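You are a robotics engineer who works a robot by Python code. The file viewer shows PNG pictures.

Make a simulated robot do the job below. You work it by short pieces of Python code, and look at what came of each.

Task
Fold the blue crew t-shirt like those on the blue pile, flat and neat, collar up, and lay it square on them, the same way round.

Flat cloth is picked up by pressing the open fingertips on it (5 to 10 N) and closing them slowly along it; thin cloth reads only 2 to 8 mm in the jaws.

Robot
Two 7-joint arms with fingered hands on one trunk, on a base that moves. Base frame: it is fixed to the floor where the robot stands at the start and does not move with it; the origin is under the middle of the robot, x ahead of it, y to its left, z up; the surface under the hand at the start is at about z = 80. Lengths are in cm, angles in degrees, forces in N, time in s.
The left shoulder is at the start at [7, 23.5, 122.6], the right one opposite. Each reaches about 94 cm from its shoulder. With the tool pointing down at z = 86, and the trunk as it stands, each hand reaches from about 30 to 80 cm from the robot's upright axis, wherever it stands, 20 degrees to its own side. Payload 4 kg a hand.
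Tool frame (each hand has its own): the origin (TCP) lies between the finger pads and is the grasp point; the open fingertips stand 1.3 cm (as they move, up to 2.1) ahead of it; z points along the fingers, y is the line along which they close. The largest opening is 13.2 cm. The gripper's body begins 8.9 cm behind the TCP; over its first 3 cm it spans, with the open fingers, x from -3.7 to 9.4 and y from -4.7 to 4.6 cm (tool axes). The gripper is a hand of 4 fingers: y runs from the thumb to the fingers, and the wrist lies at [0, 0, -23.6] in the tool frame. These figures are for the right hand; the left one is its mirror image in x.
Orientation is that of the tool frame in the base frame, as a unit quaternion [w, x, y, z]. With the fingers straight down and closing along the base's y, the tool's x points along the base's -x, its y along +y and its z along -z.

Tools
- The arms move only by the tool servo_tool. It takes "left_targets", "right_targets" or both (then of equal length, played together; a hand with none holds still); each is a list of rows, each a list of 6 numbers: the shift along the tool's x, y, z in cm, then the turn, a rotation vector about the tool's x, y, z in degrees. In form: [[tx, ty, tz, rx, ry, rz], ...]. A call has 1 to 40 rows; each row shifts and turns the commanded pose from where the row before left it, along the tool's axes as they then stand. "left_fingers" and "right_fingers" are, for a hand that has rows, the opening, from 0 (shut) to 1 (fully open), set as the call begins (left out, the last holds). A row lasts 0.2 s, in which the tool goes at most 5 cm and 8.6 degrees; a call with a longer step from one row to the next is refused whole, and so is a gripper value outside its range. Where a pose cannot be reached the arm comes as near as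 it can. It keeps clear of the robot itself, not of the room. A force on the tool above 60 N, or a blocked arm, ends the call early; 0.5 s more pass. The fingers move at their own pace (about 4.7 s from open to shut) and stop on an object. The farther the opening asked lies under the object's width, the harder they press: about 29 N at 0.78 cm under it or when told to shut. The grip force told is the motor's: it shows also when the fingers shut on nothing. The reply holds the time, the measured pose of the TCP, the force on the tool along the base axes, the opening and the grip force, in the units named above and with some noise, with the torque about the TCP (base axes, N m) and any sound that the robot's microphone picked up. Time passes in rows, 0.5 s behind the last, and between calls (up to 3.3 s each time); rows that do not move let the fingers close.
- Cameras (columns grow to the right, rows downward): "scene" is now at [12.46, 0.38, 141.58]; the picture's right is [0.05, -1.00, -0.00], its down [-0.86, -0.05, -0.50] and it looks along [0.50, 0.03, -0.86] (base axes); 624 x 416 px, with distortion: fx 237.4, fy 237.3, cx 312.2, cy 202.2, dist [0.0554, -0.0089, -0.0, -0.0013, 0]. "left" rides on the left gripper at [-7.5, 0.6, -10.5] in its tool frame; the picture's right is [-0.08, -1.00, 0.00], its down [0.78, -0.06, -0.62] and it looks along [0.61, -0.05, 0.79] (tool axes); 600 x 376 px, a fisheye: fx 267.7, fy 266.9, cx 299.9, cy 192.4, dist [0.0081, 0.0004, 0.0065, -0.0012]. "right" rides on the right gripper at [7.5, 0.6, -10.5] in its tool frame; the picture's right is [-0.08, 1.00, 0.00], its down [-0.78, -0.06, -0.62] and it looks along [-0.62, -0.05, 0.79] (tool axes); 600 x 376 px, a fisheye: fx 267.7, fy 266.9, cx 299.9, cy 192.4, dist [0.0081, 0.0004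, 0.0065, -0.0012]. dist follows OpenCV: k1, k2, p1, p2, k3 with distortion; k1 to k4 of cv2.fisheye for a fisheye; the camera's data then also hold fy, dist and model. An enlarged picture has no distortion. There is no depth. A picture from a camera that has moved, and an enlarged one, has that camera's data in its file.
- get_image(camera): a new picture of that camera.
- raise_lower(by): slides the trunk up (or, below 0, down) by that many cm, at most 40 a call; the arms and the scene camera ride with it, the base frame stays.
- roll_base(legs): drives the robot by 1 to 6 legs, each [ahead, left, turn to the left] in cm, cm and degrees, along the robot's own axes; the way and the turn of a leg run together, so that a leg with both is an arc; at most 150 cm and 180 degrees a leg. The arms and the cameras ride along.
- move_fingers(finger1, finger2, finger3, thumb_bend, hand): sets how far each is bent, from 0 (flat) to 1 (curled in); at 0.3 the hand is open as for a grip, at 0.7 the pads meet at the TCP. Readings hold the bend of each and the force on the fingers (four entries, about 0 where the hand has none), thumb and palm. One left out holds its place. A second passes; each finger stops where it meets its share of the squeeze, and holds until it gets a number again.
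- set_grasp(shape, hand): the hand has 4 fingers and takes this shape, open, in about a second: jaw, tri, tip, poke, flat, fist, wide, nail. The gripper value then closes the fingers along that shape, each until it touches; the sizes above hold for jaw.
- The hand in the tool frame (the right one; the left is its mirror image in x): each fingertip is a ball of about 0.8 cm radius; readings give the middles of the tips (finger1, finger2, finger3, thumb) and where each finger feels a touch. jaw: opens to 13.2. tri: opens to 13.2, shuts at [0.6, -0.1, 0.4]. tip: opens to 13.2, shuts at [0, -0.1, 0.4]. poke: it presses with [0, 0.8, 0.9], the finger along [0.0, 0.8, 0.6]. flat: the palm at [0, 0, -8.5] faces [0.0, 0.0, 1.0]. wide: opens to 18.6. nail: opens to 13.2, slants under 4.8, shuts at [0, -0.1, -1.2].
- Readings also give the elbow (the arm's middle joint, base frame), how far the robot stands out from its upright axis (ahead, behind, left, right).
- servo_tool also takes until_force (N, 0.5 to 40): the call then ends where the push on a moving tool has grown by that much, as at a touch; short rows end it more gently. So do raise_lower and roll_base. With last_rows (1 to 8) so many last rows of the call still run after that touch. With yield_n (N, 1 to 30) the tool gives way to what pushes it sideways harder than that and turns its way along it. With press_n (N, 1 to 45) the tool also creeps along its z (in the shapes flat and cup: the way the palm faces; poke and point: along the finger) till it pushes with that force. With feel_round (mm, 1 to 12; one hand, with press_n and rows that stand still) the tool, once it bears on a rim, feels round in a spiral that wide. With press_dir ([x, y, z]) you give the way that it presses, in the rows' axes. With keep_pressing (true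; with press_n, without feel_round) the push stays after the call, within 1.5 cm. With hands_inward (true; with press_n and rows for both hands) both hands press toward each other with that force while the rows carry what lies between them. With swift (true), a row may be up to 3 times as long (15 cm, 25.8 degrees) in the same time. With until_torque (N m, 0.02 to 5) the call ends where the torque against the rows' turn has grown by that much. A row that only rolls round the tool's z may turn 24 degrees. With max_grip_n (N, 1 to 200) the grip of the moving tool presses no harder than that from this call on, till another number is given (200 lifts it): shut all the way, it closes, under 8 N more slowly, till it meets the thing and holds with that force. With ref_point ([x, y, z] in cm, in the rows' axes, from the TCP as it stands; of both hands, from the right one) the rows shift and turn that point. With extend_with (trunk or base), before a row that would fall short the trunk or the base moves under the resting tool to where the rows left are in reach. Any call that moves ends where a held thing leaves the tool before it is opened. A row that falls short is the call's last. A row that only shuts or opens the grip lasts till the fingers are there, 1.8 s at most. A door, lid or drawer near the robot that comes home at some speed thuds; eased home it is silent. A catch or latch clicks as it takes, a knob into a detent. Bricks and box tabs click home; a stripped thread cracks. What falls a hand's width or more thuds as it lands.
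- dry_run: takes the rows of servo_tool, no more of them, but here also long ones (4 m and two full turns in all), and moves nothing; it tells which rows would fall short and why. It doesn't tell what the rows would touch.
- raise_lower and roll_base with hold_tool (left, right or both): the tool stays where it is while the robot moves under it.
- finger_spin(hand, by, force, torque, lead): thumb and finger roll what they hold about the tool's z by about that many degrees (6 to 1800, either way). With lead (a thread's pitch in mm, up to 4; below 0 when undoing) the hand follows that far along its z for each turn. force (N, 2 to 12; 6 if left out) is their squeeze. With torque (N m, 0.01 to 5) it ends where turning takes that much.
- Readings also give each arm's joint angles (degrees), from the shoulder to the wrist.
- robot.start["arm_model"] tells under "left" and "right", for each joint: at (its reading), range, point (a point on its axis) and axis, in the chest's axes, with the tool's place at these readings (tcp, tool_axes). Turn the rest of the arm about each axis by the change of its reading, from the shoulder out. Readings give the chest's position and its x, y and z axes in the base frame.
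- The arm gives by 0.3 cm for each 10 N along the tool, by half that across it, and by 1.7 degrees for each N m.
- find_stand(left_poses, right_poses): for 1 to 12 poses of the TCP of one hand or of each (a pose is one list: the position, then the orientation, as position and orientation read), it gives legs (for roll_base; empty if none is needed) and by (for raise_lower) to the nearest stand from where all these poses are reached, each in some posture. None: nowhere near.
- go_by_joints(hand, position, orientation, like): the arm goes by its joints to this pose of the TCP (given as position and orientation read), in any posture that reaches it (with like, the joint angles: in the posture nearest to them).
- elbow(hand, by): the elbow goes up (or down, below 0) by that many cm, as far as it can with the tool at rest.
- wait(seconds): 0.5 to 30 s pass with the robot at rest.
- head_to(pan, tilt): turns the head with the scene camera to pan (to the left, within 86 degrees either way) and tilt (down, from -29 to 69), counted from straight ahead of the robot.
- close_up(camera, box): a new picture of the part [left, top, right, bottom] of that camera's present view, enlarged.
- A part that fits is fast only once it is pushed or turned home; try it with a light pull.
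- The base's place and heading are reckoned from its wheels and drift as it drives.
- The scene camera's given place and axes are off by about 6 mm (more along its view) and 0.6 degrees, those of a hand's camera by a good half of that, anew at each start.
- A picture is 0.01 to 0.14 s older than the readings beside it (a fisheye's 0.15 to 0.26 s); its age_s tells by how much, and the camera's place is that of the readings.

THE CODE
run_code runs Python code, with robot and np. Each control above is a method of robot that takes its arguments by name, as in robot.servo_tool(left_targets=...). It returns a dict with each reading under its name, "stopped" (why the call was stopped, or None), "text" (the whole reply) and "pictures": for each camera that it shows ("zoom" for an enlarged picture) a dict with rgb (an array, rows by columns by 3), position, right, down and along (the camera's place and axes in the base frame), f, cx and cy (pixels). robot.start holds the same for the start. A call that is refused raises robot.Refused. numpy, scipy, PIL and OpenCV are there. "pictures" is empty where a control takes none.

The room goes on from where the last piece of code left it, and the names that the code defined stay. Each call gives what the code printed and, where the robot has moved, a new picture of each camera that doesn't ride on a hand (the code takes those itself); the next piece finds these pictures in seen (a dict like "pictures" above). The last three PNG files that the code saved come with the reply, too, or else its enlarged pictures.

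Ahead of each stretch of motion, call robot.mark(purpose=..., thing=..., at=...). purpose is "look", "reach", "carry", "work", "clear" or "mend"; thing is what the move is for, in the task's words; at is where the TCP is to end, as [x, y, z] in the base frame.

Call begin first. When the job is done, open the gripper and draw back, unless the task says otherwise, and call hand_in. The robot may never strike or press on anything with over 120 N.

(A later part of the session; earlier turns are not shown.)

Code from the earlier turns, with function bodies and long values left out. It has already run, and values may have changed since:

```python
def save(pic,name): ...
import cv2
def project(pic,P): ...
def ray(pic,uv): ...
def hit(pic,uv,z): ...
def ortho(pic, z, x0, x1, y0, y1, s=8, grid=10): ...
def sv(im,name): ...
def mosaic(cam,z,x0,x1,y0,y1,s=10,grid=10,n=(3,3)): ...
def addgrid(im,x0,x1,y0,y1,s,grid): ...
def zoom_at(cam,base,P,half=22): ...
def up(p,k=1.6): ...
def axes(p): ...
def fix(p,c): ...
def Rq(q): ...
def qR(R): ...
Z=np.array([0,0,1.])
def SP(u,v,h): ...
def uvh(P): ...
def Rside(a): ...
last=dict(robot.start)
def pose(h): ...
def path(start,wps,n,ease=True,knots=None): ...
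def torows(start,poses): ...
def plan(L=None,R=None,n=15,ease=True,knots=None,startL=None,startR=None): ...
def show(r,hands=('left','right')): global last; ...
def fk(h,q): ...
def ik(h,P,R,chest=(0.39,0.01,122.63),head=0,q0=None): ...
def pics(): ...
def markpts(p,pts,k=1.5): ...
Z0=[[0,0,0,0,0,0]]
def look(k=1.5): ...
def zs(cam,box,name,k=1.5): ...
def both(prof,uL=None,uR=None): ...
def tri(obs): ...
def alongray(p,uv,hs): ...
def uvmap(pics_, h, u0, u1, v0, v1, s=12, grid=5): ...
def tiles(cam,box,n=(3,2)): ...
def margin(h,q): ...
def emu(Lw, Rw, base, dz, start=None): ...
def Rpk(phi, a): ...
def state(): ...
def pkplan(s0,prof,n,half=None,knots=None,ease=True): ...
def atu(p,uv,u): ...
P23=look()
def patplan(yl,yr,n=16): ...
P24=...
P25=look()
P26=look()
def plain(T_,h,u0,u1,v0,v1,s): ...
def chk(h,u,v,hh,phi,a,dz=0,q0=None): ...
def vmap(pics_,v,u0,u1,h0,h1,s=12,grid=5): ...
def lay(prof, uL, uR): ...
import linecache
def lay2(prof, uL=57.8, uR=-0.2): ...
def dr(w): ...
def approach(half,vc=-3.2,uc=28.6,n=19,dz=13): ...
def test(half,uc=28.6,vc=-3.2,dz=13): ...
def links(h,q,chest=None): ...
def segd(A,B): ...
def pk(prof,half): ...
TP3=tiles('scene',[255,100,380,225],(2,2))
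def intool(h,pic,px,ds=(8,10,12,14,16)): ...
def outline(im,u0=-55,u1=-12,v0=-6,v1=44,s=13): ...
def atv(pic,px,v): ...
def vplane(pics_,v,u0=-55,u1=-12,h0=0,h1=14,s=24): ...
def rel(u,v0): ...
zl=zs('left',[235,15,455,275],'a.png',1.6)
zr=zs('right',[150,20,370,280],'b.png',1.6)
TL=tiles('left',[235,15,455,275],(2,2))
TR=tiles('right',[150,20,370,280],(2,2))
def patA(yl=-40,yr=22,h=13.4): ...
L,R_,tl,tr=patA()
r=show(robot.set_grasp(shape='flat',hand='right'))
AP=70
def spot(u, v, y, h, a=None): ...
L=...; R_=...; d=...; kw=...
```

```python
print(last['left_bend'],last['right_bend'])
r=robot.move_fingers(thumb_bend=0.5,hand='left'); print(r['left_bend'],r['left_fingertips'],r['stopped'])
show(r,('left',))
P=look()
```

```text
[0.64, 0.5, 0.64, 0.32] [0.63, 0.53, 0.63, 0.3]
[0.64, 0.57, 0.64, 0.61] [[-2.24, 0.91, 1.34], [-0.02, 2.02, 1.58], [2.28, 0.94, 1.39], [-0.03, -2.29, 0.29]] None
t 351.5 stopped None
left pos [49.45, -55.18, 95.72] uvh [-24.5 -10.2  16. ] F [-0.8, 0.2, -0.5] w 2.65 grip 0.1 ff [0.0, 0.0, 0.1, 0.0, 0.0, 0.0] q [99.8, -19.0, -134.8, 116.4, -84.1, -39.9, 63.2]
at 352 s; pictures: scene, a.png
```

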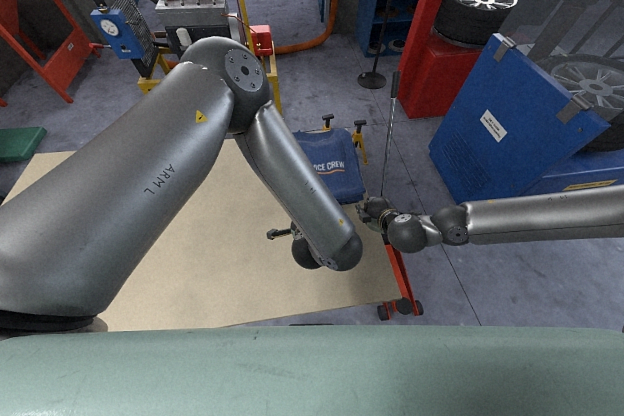

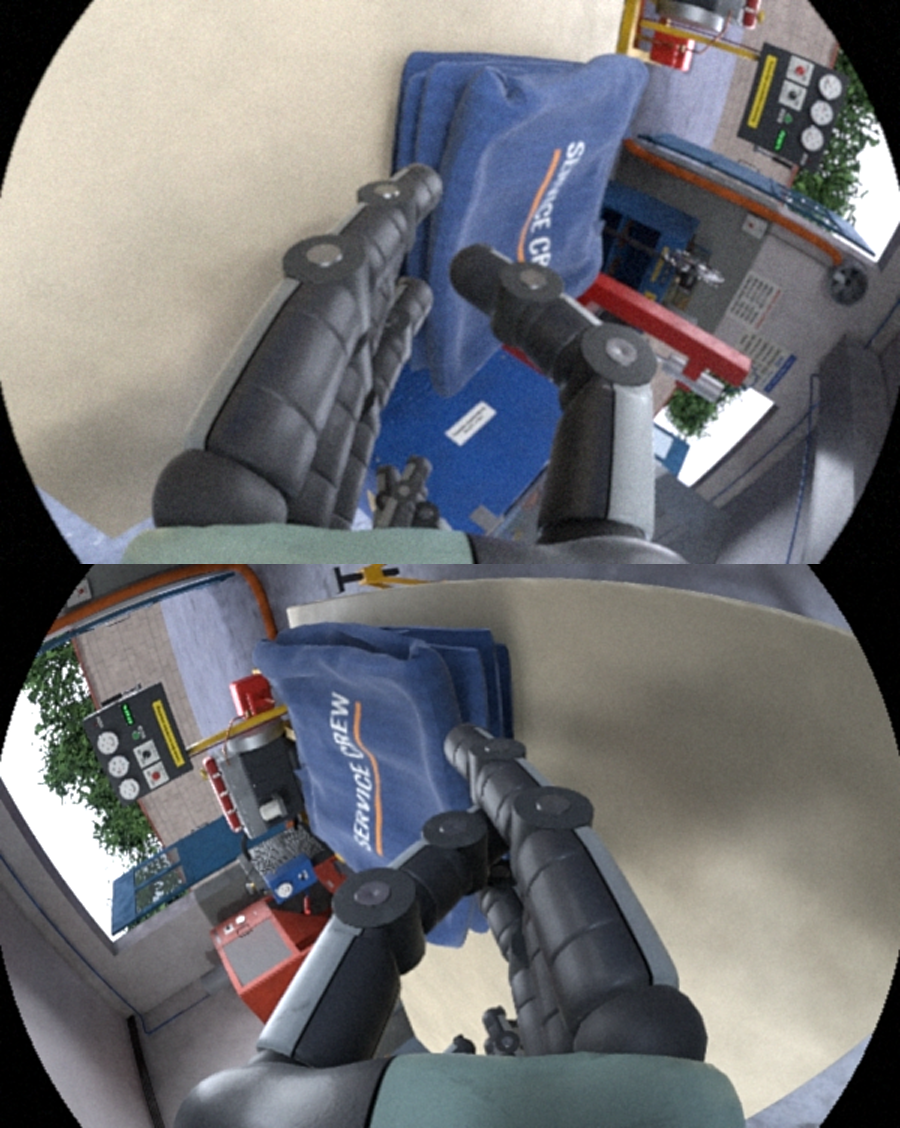

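```python
r=robot.move_fingers(thumb_bend=0.5,hand='right'); print(r['right_bend'],r['right_fingertips']); show(r,())
AP=76; PD=[0,float(np.sin(np.radians(AP))),float(np.cos(np.radians(AP)))]
YL,YR=-25,10
L=[(SP(-24.5,-3,17.3),Rpk(YL*.7,56)),spot(-24.6,3.7,YL,16.3,AP-4),spot(-24.6,4.5,YL,13.0)]
R_=[(SP(-44,-3,17.3),Rpk(YR*.7,56)),spot(-44.3,3.7,YR,16.3,AP-4),spot(-44.3,4.5,YR,13.0)]
kw=plan(L=L,R=R_,n=15)
ex={}
for h,w,y,u in (('left',L,YL,-24.3),('right',R_,YR,-44.6)):
    ex[h+'_targets']=list(kw[h+'_targets'])+list(torows(w[-1],[spot(u,4.5,y,9.3),spot(u,4.5,y,14.5),spot(u,16,y,14.5),spot(u,16,y,9.3),spot(u,16,y,14.5),spot(u,27,y,26),spot(u,27,y,22)]))
d=robot.dry_run(**ex); print(d['text'].split('left fingertips')[0][:420])
if d['text'].startswith('every row'):
    r=show(robot.servo_tool(**kw,until_force=4))
    P=look()
```

```text
[0.65, 0.61, 0.65, 0.58] [[2.28, 0.92, 1.41], [-0.01, 1.49, 1.51], [-2.32, 0.86, 1.43], [-0.06, -2.72, 0.34]]
t 352.8 stopped None
every row is in reach

t 361.9 stopped None
left pos [67.28, -58.35, 92.73] uvh [-26.    7.8  13. ] F [-2.0, 1.3, -1.1] w 3.78 grip 0.1 ff [0.1, 0.0, 0.0, 0.1, 0.0, 0.0] q [73.0, 16.7, -144.5, 87.5, 56.1, -55.1, -95.4]
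right pos [66.06, -75.83, 92.68] uvh [-43.6   8.2  13. ] F [-0.1, -0.4, -0.5] w 3.73 grip 0.0 ff [0.0, 0.0, 0.0, 0.1, 0.0, 0.1] q [63.5, 37.6, -124.9, 88.3, 48.0, -32.9, -104.7]
at 362 s; pictures: scene, a.png
```

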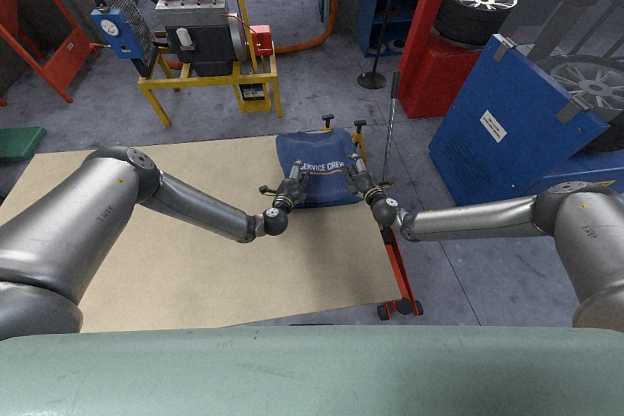

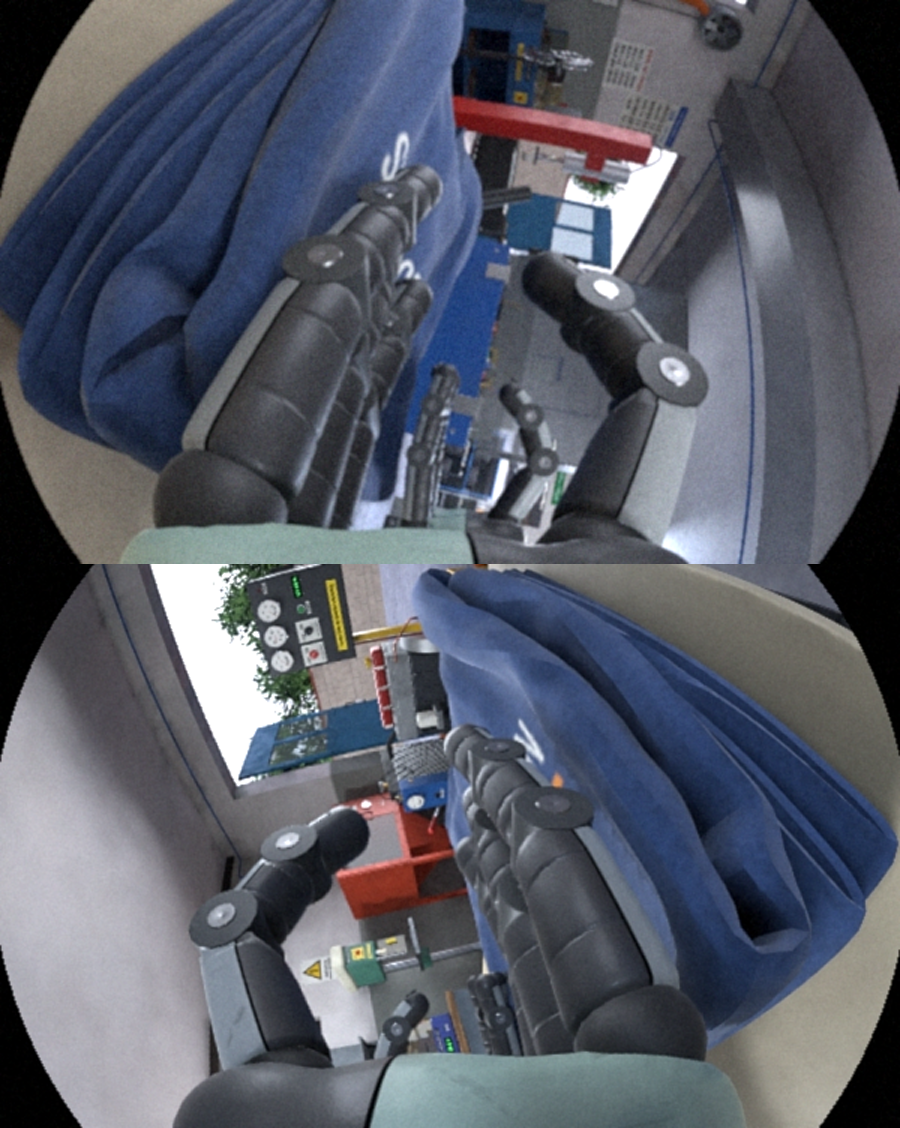

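```python
robot.mark(purpose='work',thing='folded blue crew t-shirt, pat the cross fold flat',at=list(np.round(SP(-43.6,8.2,9.8),1)))
r=show(robot.servo_tool(left_targets=Z0*14,right_targets=Z0*14,press_n=7,press_dir=PD))
P=look(); zc=zs('scene',[255,105,385,225],'c.png',1.7)
```

```text
t 365.1 stopped None
left pos [67.26, -58.35, 89.45] uvh [-26.    7.8   9.8] F [-1.7, 2.2, 5.3] w 3.65 grip 0.0 ff [0.1, 0.0, 0.1, 0.1, 0.0, 0.0] q [68.4, 15.1, -144.1, 80.7, 55.3, -52.9, -93.1]
right pos [66.02, -75.81, 89.0] uvh [-43.6   8.2   9.3] F [-0.3, -0.4, 4.6] w 3.59 grip 0.1 ff [0.0, 0.1, 0.0, 0.1, 0.0, 0.0] q [58.9, 34.2, -124.3, 80.4, 49.1, -30.2, -102.6]
at 365 s; pictures: scene, a.png, c.png
```

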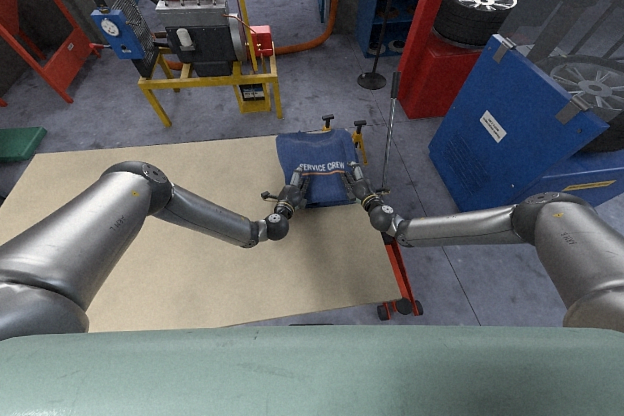

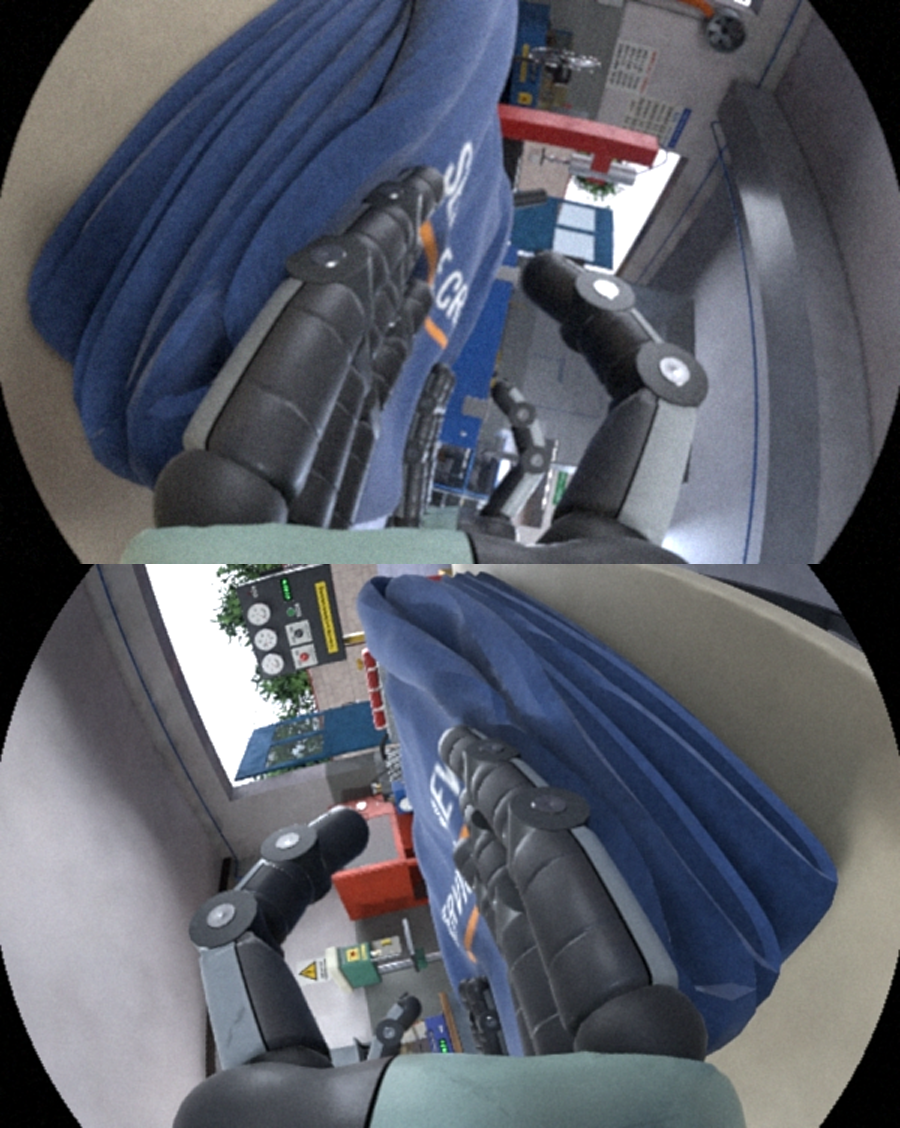

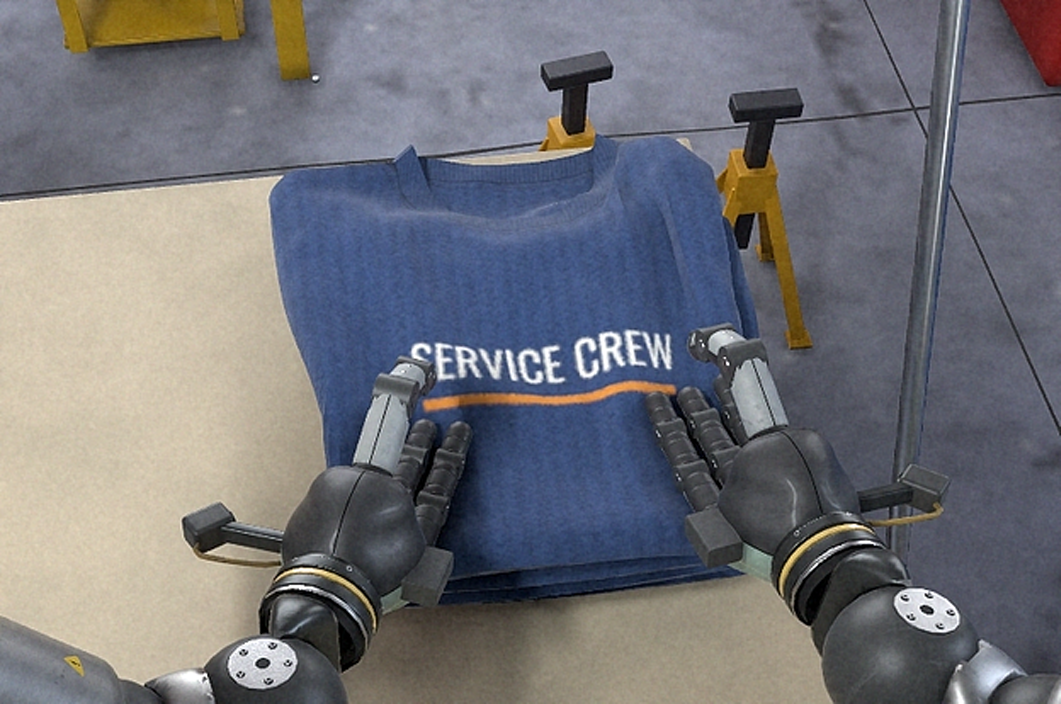

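```python
pl,Rl=pose('left'); pr,Rr=pose('right')
L=[(pl+5*Z,Rl),spot(-24,15,-23,21.5),spot(-23.5,26.3,-20,25.8)]
R_=[(pr+5.5*Z,Rr),spot(-44.6,15,8,21.5),spot(-45,26.3,6,25.8)]
kw=plan(L=L,R=R_,n=14)
ex={h+'_targets':list(kw[h+'_targets'])+list(torows(w[-1],[(w[-1][0]-5*Z,w[-1][1])])) for h,w in (('left',L),('right',R_))}
d=robot.dry_run(**ex); print(d['text'].split('left fingertips')[0][:420]); assert d['text'].startswith('every row')
robot.mark(purpose='reach',thing='folded blue crew t-shirt, shoulders',at=list(np.round(spot(-45,26.3,6,13.8)[0],1)))
r=show(robot.servo_tool(**kw))
if r['stopped'] is None:
    r=show(robot.raise_lower(by=-12))
P=look(); zc=zs('scene',[240,80,400,230],'c.png',1.6)
```

```text
every row is in reach

t 366.6 stopped stopped in row 4 (right hand): the held thing left the tool; the commanded pose is now the measured one
left pos [67.54, -58.3, 94.84] uvh [-26.    8.1  15.1] F [-2.1, 1.3, -1.3] w 3.73 grip 0.0 ff [0.1, 0.1, 0.0, 0.1, 0.0, 0.0] q [68.9, 23.5, -132.6, 91.5, 54.2, -50.0, -106.0]
right pos [66.28, -75.81, 94.99] uvh [-43.5   8.4  15.3] F [0.1, -0.1, -0.4] w 3.75 grip 0.1 ff [0.0, 0.0, 0.0, 0.1, 0.0, 0.0] q [65.7, 39.8, -123.5, 92.5, 45.9, -34.1, -105.7]
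at 367 s; pictures: scene, a.png, c.png
```

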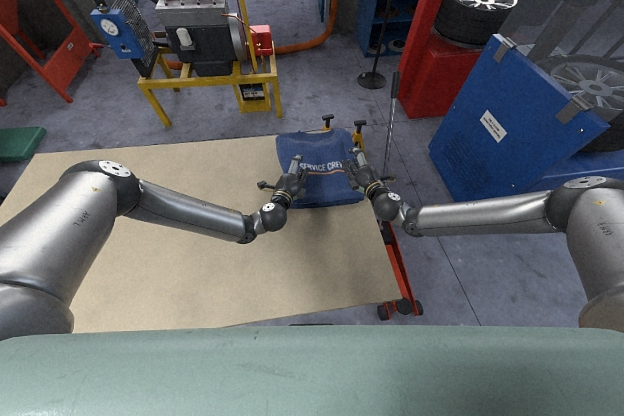

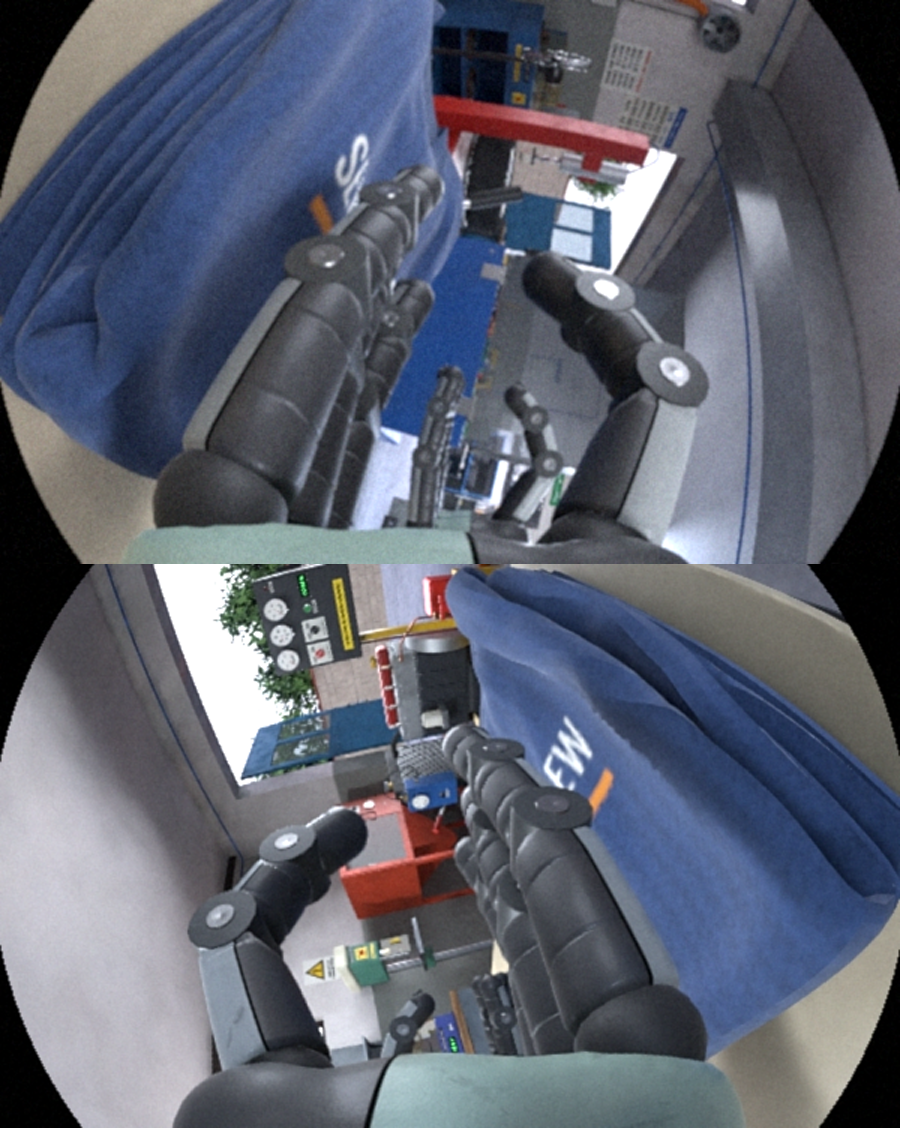

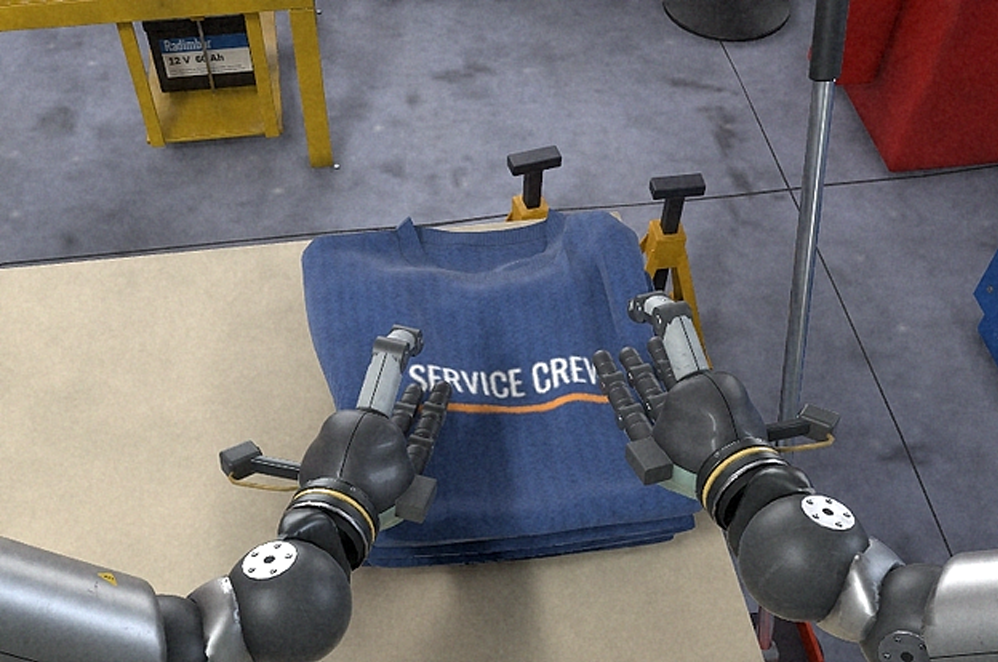

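```python
L=[spot(-24,15,-23,21.5),spot(-23.5,26.3,-20,25.8)]
R_=[spot(-44.6,15,8,21.5),spot(-45,26.3,6,25.8)]
kw=plan(L=L,R=R_,n=11)
ex={h+'_targets':list(kw[h+'_targets'])+list(torows(w[-1],[(w[-1][0]-5*Z,w[-1][1])])) for h,w in (('left',L),('right',R_))}
d=robot.dry_run(**ex); print(d['text'].split('left fingertips')[0][:420]); assert d['text'].startswith('every row')
r=show(robot.servo_tool(**kw))
if r['stopped'] is None:
    r=show(robot.raise_lower(by=-12))
P=look(); zc=zs('scene',[240,70,400,220],'c.png',1.6)
```

```text
every row is in reach

t 370.0 stopped None
left pos [89.21, -59.16, 105.58] uvh [-24.9  29.7  25.9] F [-1.8, 0.9, -1.2] w 3.75 grip 0.1 ff [0.0, 0.0, 0.1, 0.0, 0.0, 0.0] q [73.9, 22.3, -105.0, 65.7, 12.1, -32.1, -87.5]
right pos [87.69, -78.91, 105.55] uvh [-44.7  30.   25.8] F [-0.1, -0.3, -0.7] w 3.75 grip 0.0 ff [0.0, 0.1, 0.0, 0.0, 0.0, 0.0] q [74.9, 23.7, -106.6, 58.3, 11.6, -22.4, -84.5]
t 372.1 stopped None
left pos [89.23, -59.11, 93.68] uvh [-24.8  29.8  14. ] F [-1.8, 1.2, -1.2] w 3.75 grip 0.1 ff [0.0, 0.0, 0.0, 0.1, 0.1, 0.1] q [74.1, 22.3, -105.2, 65.6, 12.0, -32.0, -87.2]
right pos [87.57, -78.92, 93.64] uvh [-44.7  29.9  13.9] F [0.1, -0.4, -0.7] w 3.75 grip 0.1 ff [0.0, 0.0, 0.0, 0.0, 0.1, 0.0] q [75.7, 23.6, -108.2, 58.5, 11.8, -22.6, -83.1]
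at 372 s; pictures: scene, a.png, c.png
```

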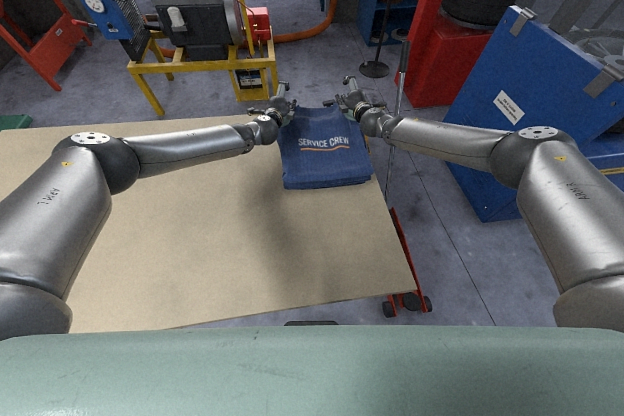

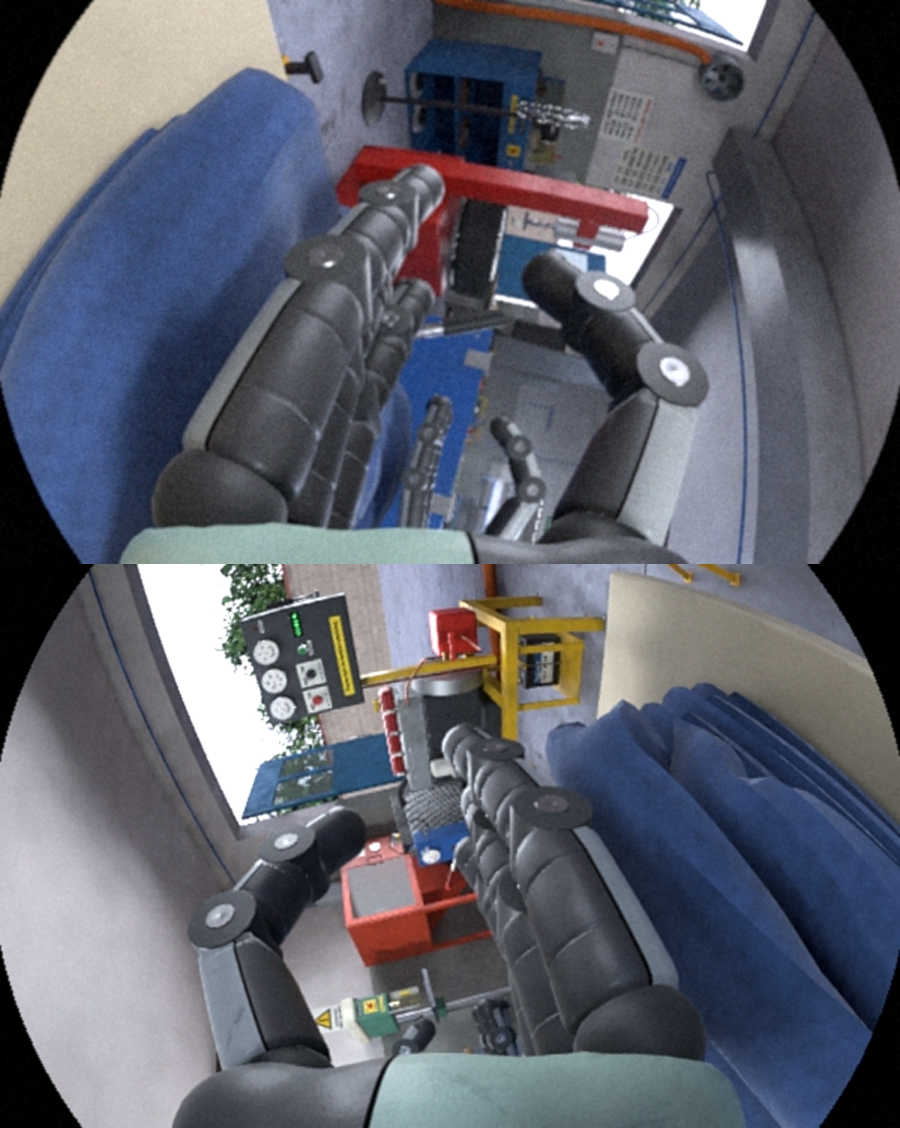

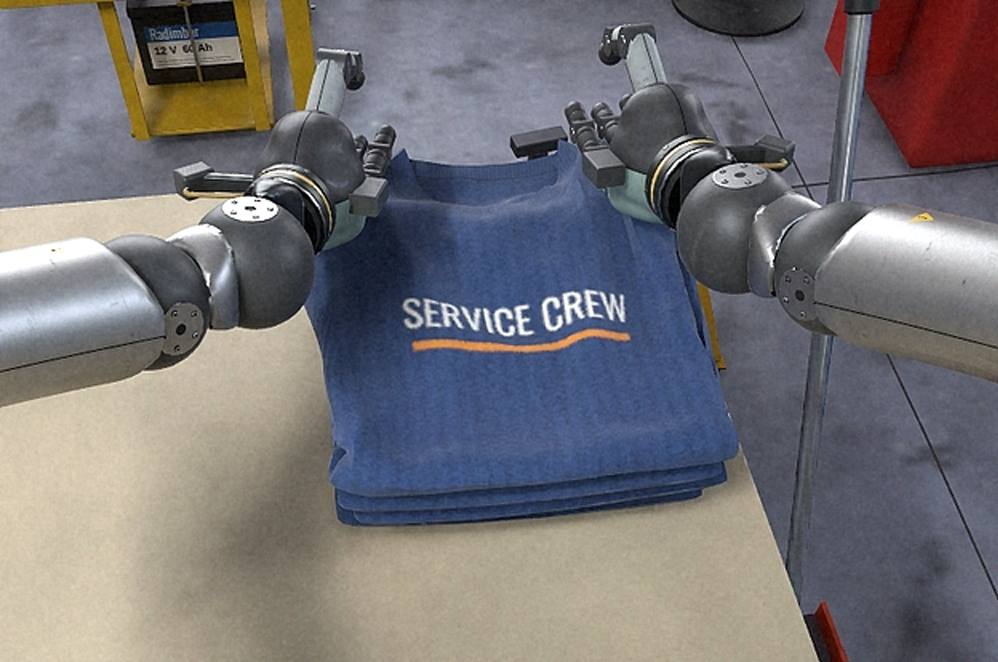

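```python
robot.mark(purpose='work',thing='folded blue crew t-shirt, pat the shoulders flat',at=list(np.round(SP(-44.7,29.9,9.5),1)))
r=show(robot.servo_tool(left_targets=Z0*18,right_targets=Z0*18,press_n=6.5,press_dir=PD))
P=look(); zc=zs('scene',[240,70,400,220],'c.png',1.6)
```

```text
t 375.9 stopped None
left pos [89.18, -59.18, 89.63] uvh [-24.9  29.7   9.9] F [-2.4, 1.4, 5.2] w 3.75 grip 0.1 ff [0.1, 0.0, 0.0, 0.1, 0.1, 0.1] q [70.3, 18.9, -106.6, 58.6, 15.4, -29.0, -87.2]
right pos [87.6, -78.97, 89.48] uvh [-44.7  29.9   9.8] F [-0.5, -0.4, 3.7] w 3.65 grip 0.1 ff [0.1, 0.1, 0.0, 0.0, 0.0, 0.0] q [71.2, 19.7, -108.9, 50.2, 15.2, -19.2, -83.1]
at 376 s; pictures: scene, a.png, c.png
```

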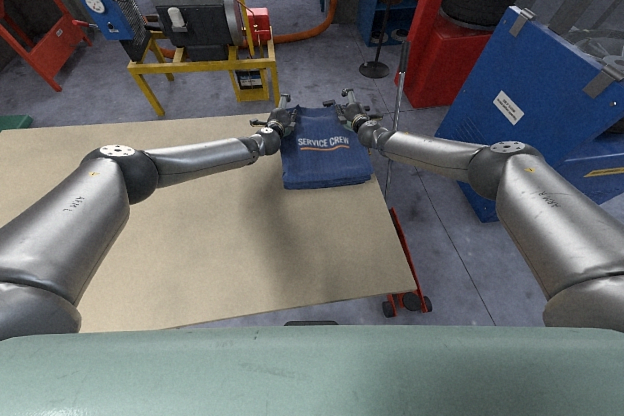

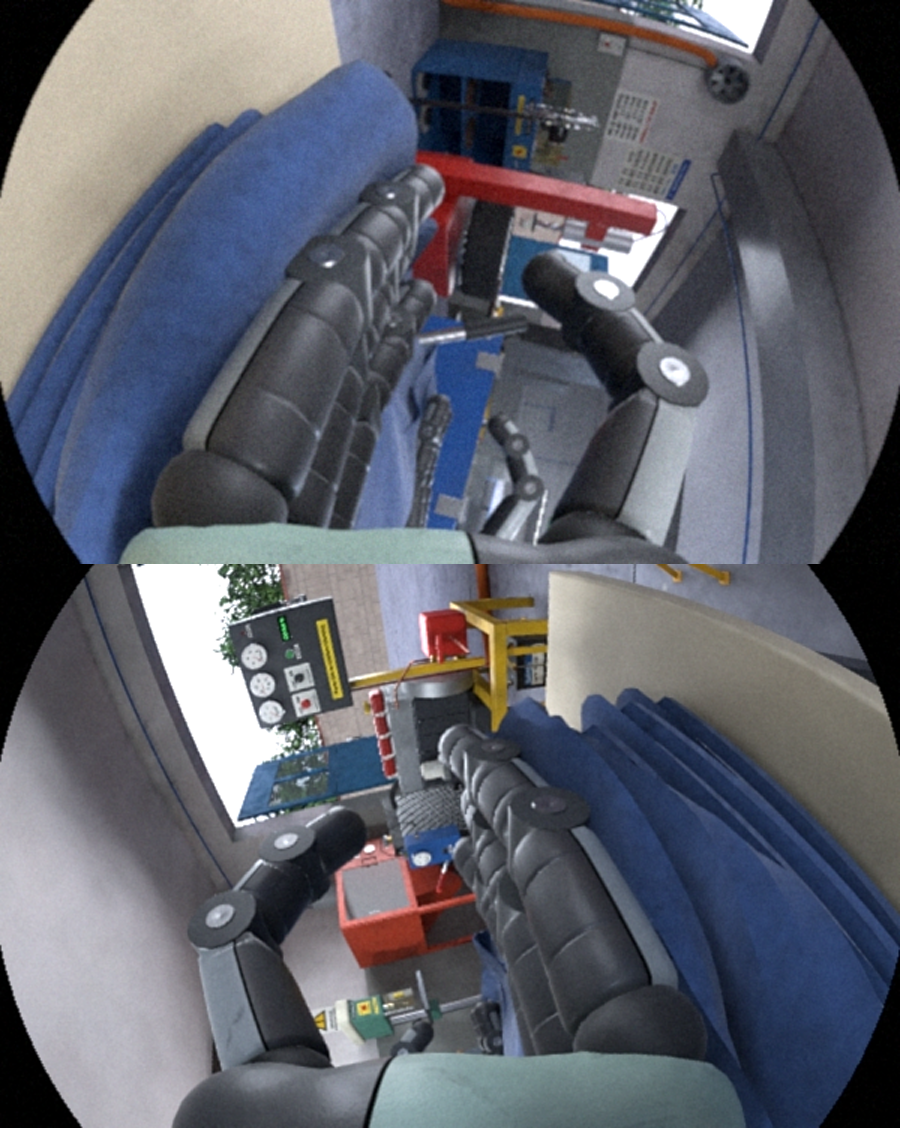

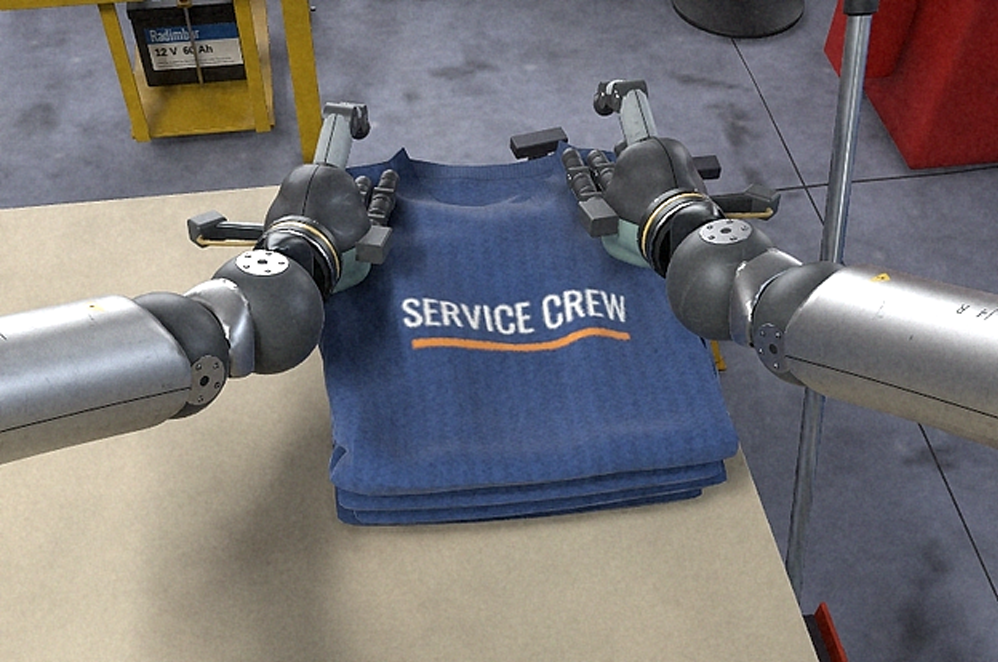

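```python
robot.mark(purpose='clear',thing='folded blue crew t-shirt on the blue pile',at=list(np.round(SP(-50,-8,25),1)))
h0=last['chest position'][2]
r=show(robot.raise_lower(by=12))
rest=12-(r['chest position'][2]-h0)
if r['stopped'] and rest>2: r=show(robot.raise_lower(by=round(rest,1)))
L=[(SP(-19,10,24),Rpk(-22,66)),(SP(-10,-7,25),Rpk(-25,50))]; R_=[(SP(-47,10,24),Rpk(8,66)),(SP(-51,-8,25),Rpk(10,50))]
kw=plan(L=L,R=R_,n=16)
d=robot.dry_run(**kw); print(d['text'].split('left fingertips')[0][:420])
if d['text'].startswith('every row'):
    r=show(robot.servo_tool(**kw))
P50=look(); zc=zs('scene',[255,105,385,225],'c.png',1.7)
T50=tiles('scene',[255,100,380,225],(2,2))
sv(np.hstack([outline(uvmap(T50,4.6,-55,-12,-6,44,s=13)),outline(uvmap(T50,7.2,-55,-12,-6,44,s=13))]),'b.png')
```

```text
t 377.1 stopped the held thing left the tool; the commanded pose is now the measured one
left pos [89.35, -59.27, 91.89] uvh [-25.   29.9  12.2] F [-1.3, 1.0, -1.0] w 3.75 grip 0.1 ff [0.0, 0.1, 0.0, 0.1, 0.0, 0.0] q [70.3, 19.1, -106.7, 59.1, 15.9, -29.4, -87.6]
right pos [87.79, -78.94, 91.8] uvh [-44.7  30.1  12.1] F [-0.2, 0.0, -0.3] w 3.75 grip 0.0 ff [0.0, 0.1, 0.1, 0.0, 0.1, 0.0] q [71.3, 20.0, -109.0, 50.9, 15.5, -19.7, -83.3]
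t 379.0 stopped None
left pos [89.15, -59.22, 101.45] uvh [-24.9  29.7  21.8] F [-2.2, 1.3, -1.1] w 3.75 grip 0.0 ff [0.1, 0.1, 0.0, 0.0, 0.1, 0.0] q [70.3, 19.2, -107.0, 59.4, 16.0, -29.5, -87.4]
right pos [87.62, -78.86, 101.4] uvh [-44.6  29.9  21.7] F [-0.3, -0.2, -0.6] w 3.75 grip 0.2 ff [0.0, 0.0, 0.1, 0.0, 0.0, 0.0] q [71.2, 20.0, -109.1, 51.1, 15.6, -19.7, -83.3]
every row is in reach

t 382.7 stopped None
left pos [53.91, -41.01, 104.97] uvh [-10.   -7.1  25.3] F [-1.0, 1.0, -1.4] w 3.75 grip 0.1 ff [0.0, 0.1, 0.0, 0.0, 0.0, 0.0] q [80.7, 68.9, -108.1, 143.2, -23.8, -55.7, -71.4]
right pos [49.14, -81.75, 104.88] uvh [-51.   -8.1  25.2] F [0.1, -0.3, -0.3] w 3.75 grip 0.0 ff [0.0, 0.0, 0.0, 0.0, 0.0, 0.0] q [86.4, 77.3, -112.2, 135.6, -19.0, -40.9, -80.2]
at 383 s; pictures: scene, a.png, c.png, b.png
```

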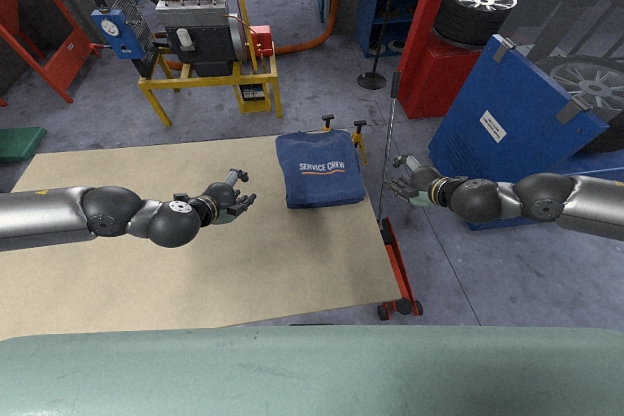

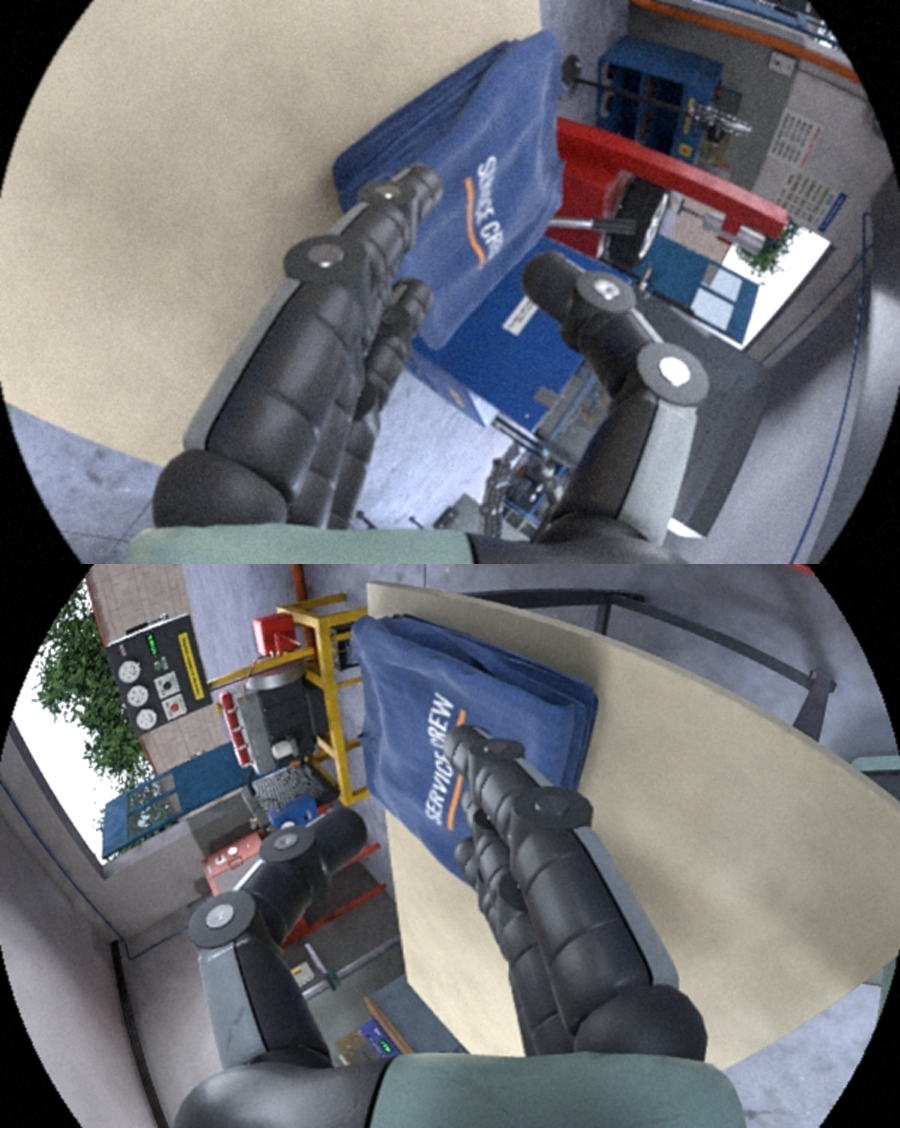

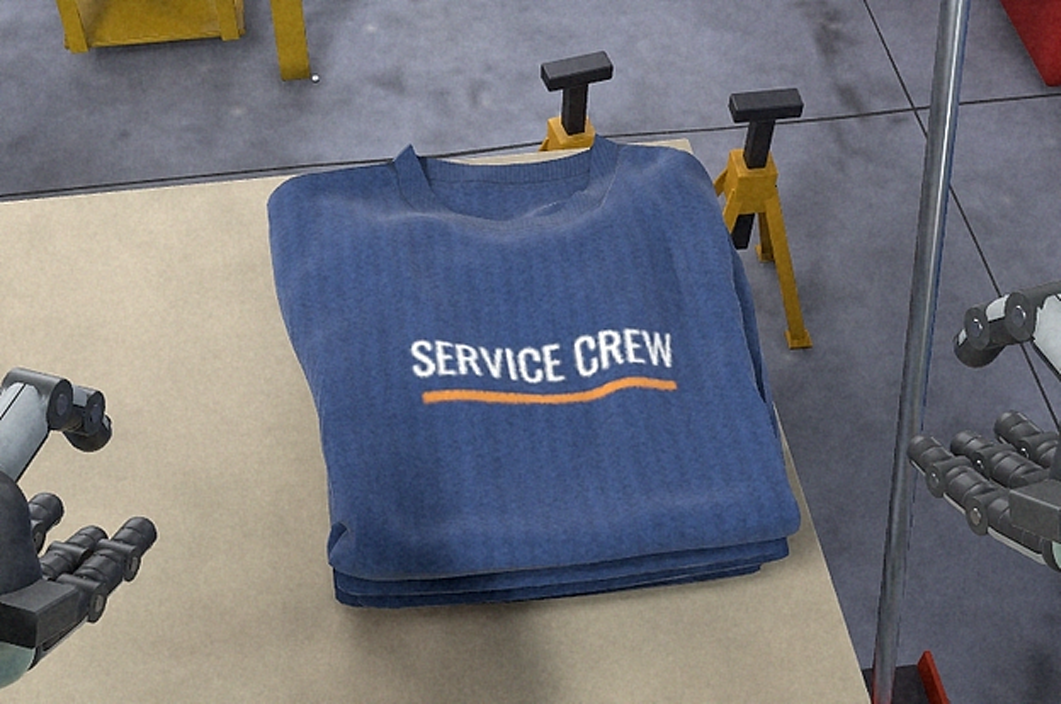

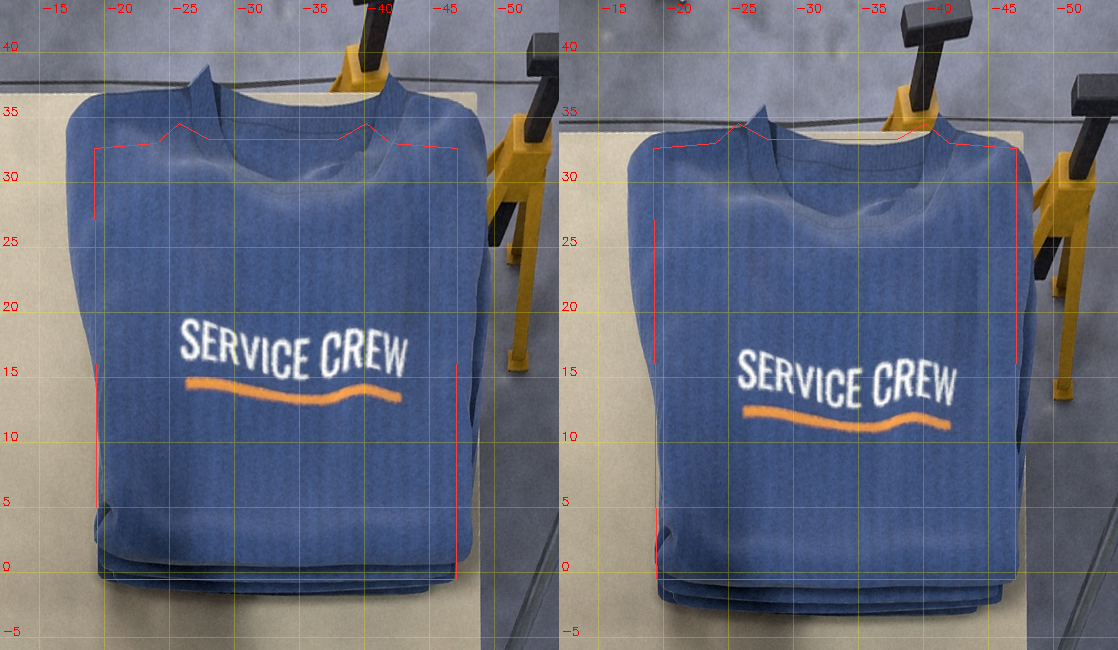

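```python
robot.set_grasp(shape='jaw',hand='left'); r=show(robot.set_grasp(shape='jaw',hand='right'))
P51=pics()
zl=zs('left',[200,0,420,260],'a.png',1.5); zr=zs('right',[210,10,420,250],'b.png',1.5)
T51=tiles('scene',[255,100,380,225],(2,2))
A=uvmap(T50,7.2,-55,-12,-6,44,s=13,grid=100); B=uvmap(T51,7.2,-55,-12,-6,44,s=13,grid=100)
g=lambda im:cv2.cvtColor(im,cv2.COLOR_RGB2GRAY).astype(np.float32)[130:600,90:500]
print('shift between the two looks, cm',np.round(np.array(cv2.phaseCorrelate(g(A),g(B))[0])/13,2))
sv(np.hstack([uvmap(TP3,4.6,-55,-12,-6,44,s=13),outline(uvmap(T51,7.2,-55,-12,-6,44,s=13))]),'c.png')
```

```text
t 384.5 stopped None
left pos [53.88, -41.01, 104.98] uvh [-10.   -7.1  25.3] F [-1.0, 1.0, -1.3] w 13.2 grip 0.0 ff [0.0, 0.1, 0.0, 0.0, 0.0, 0.1] q [80.7, 68.9, -108.1, 143.2, -23.8, -55.8, -71.3]
right pos [49.12, -81.74, 104.89] uvh [-51.   -8.1  25.2] F [0.0, -0.1, -0.1] w 13.2 grip 0.1 ff [0.0, 0.1, 0.0, 0.1, 0.0, 0.1] q [86.4, 77.3, -112.2, 135.6, -19.0, -40.9, -80.1]
shift between the two looks, cm [ 0.   -0.01]
at 385 s; pictures: scene, a.png, b.png, c.png
```

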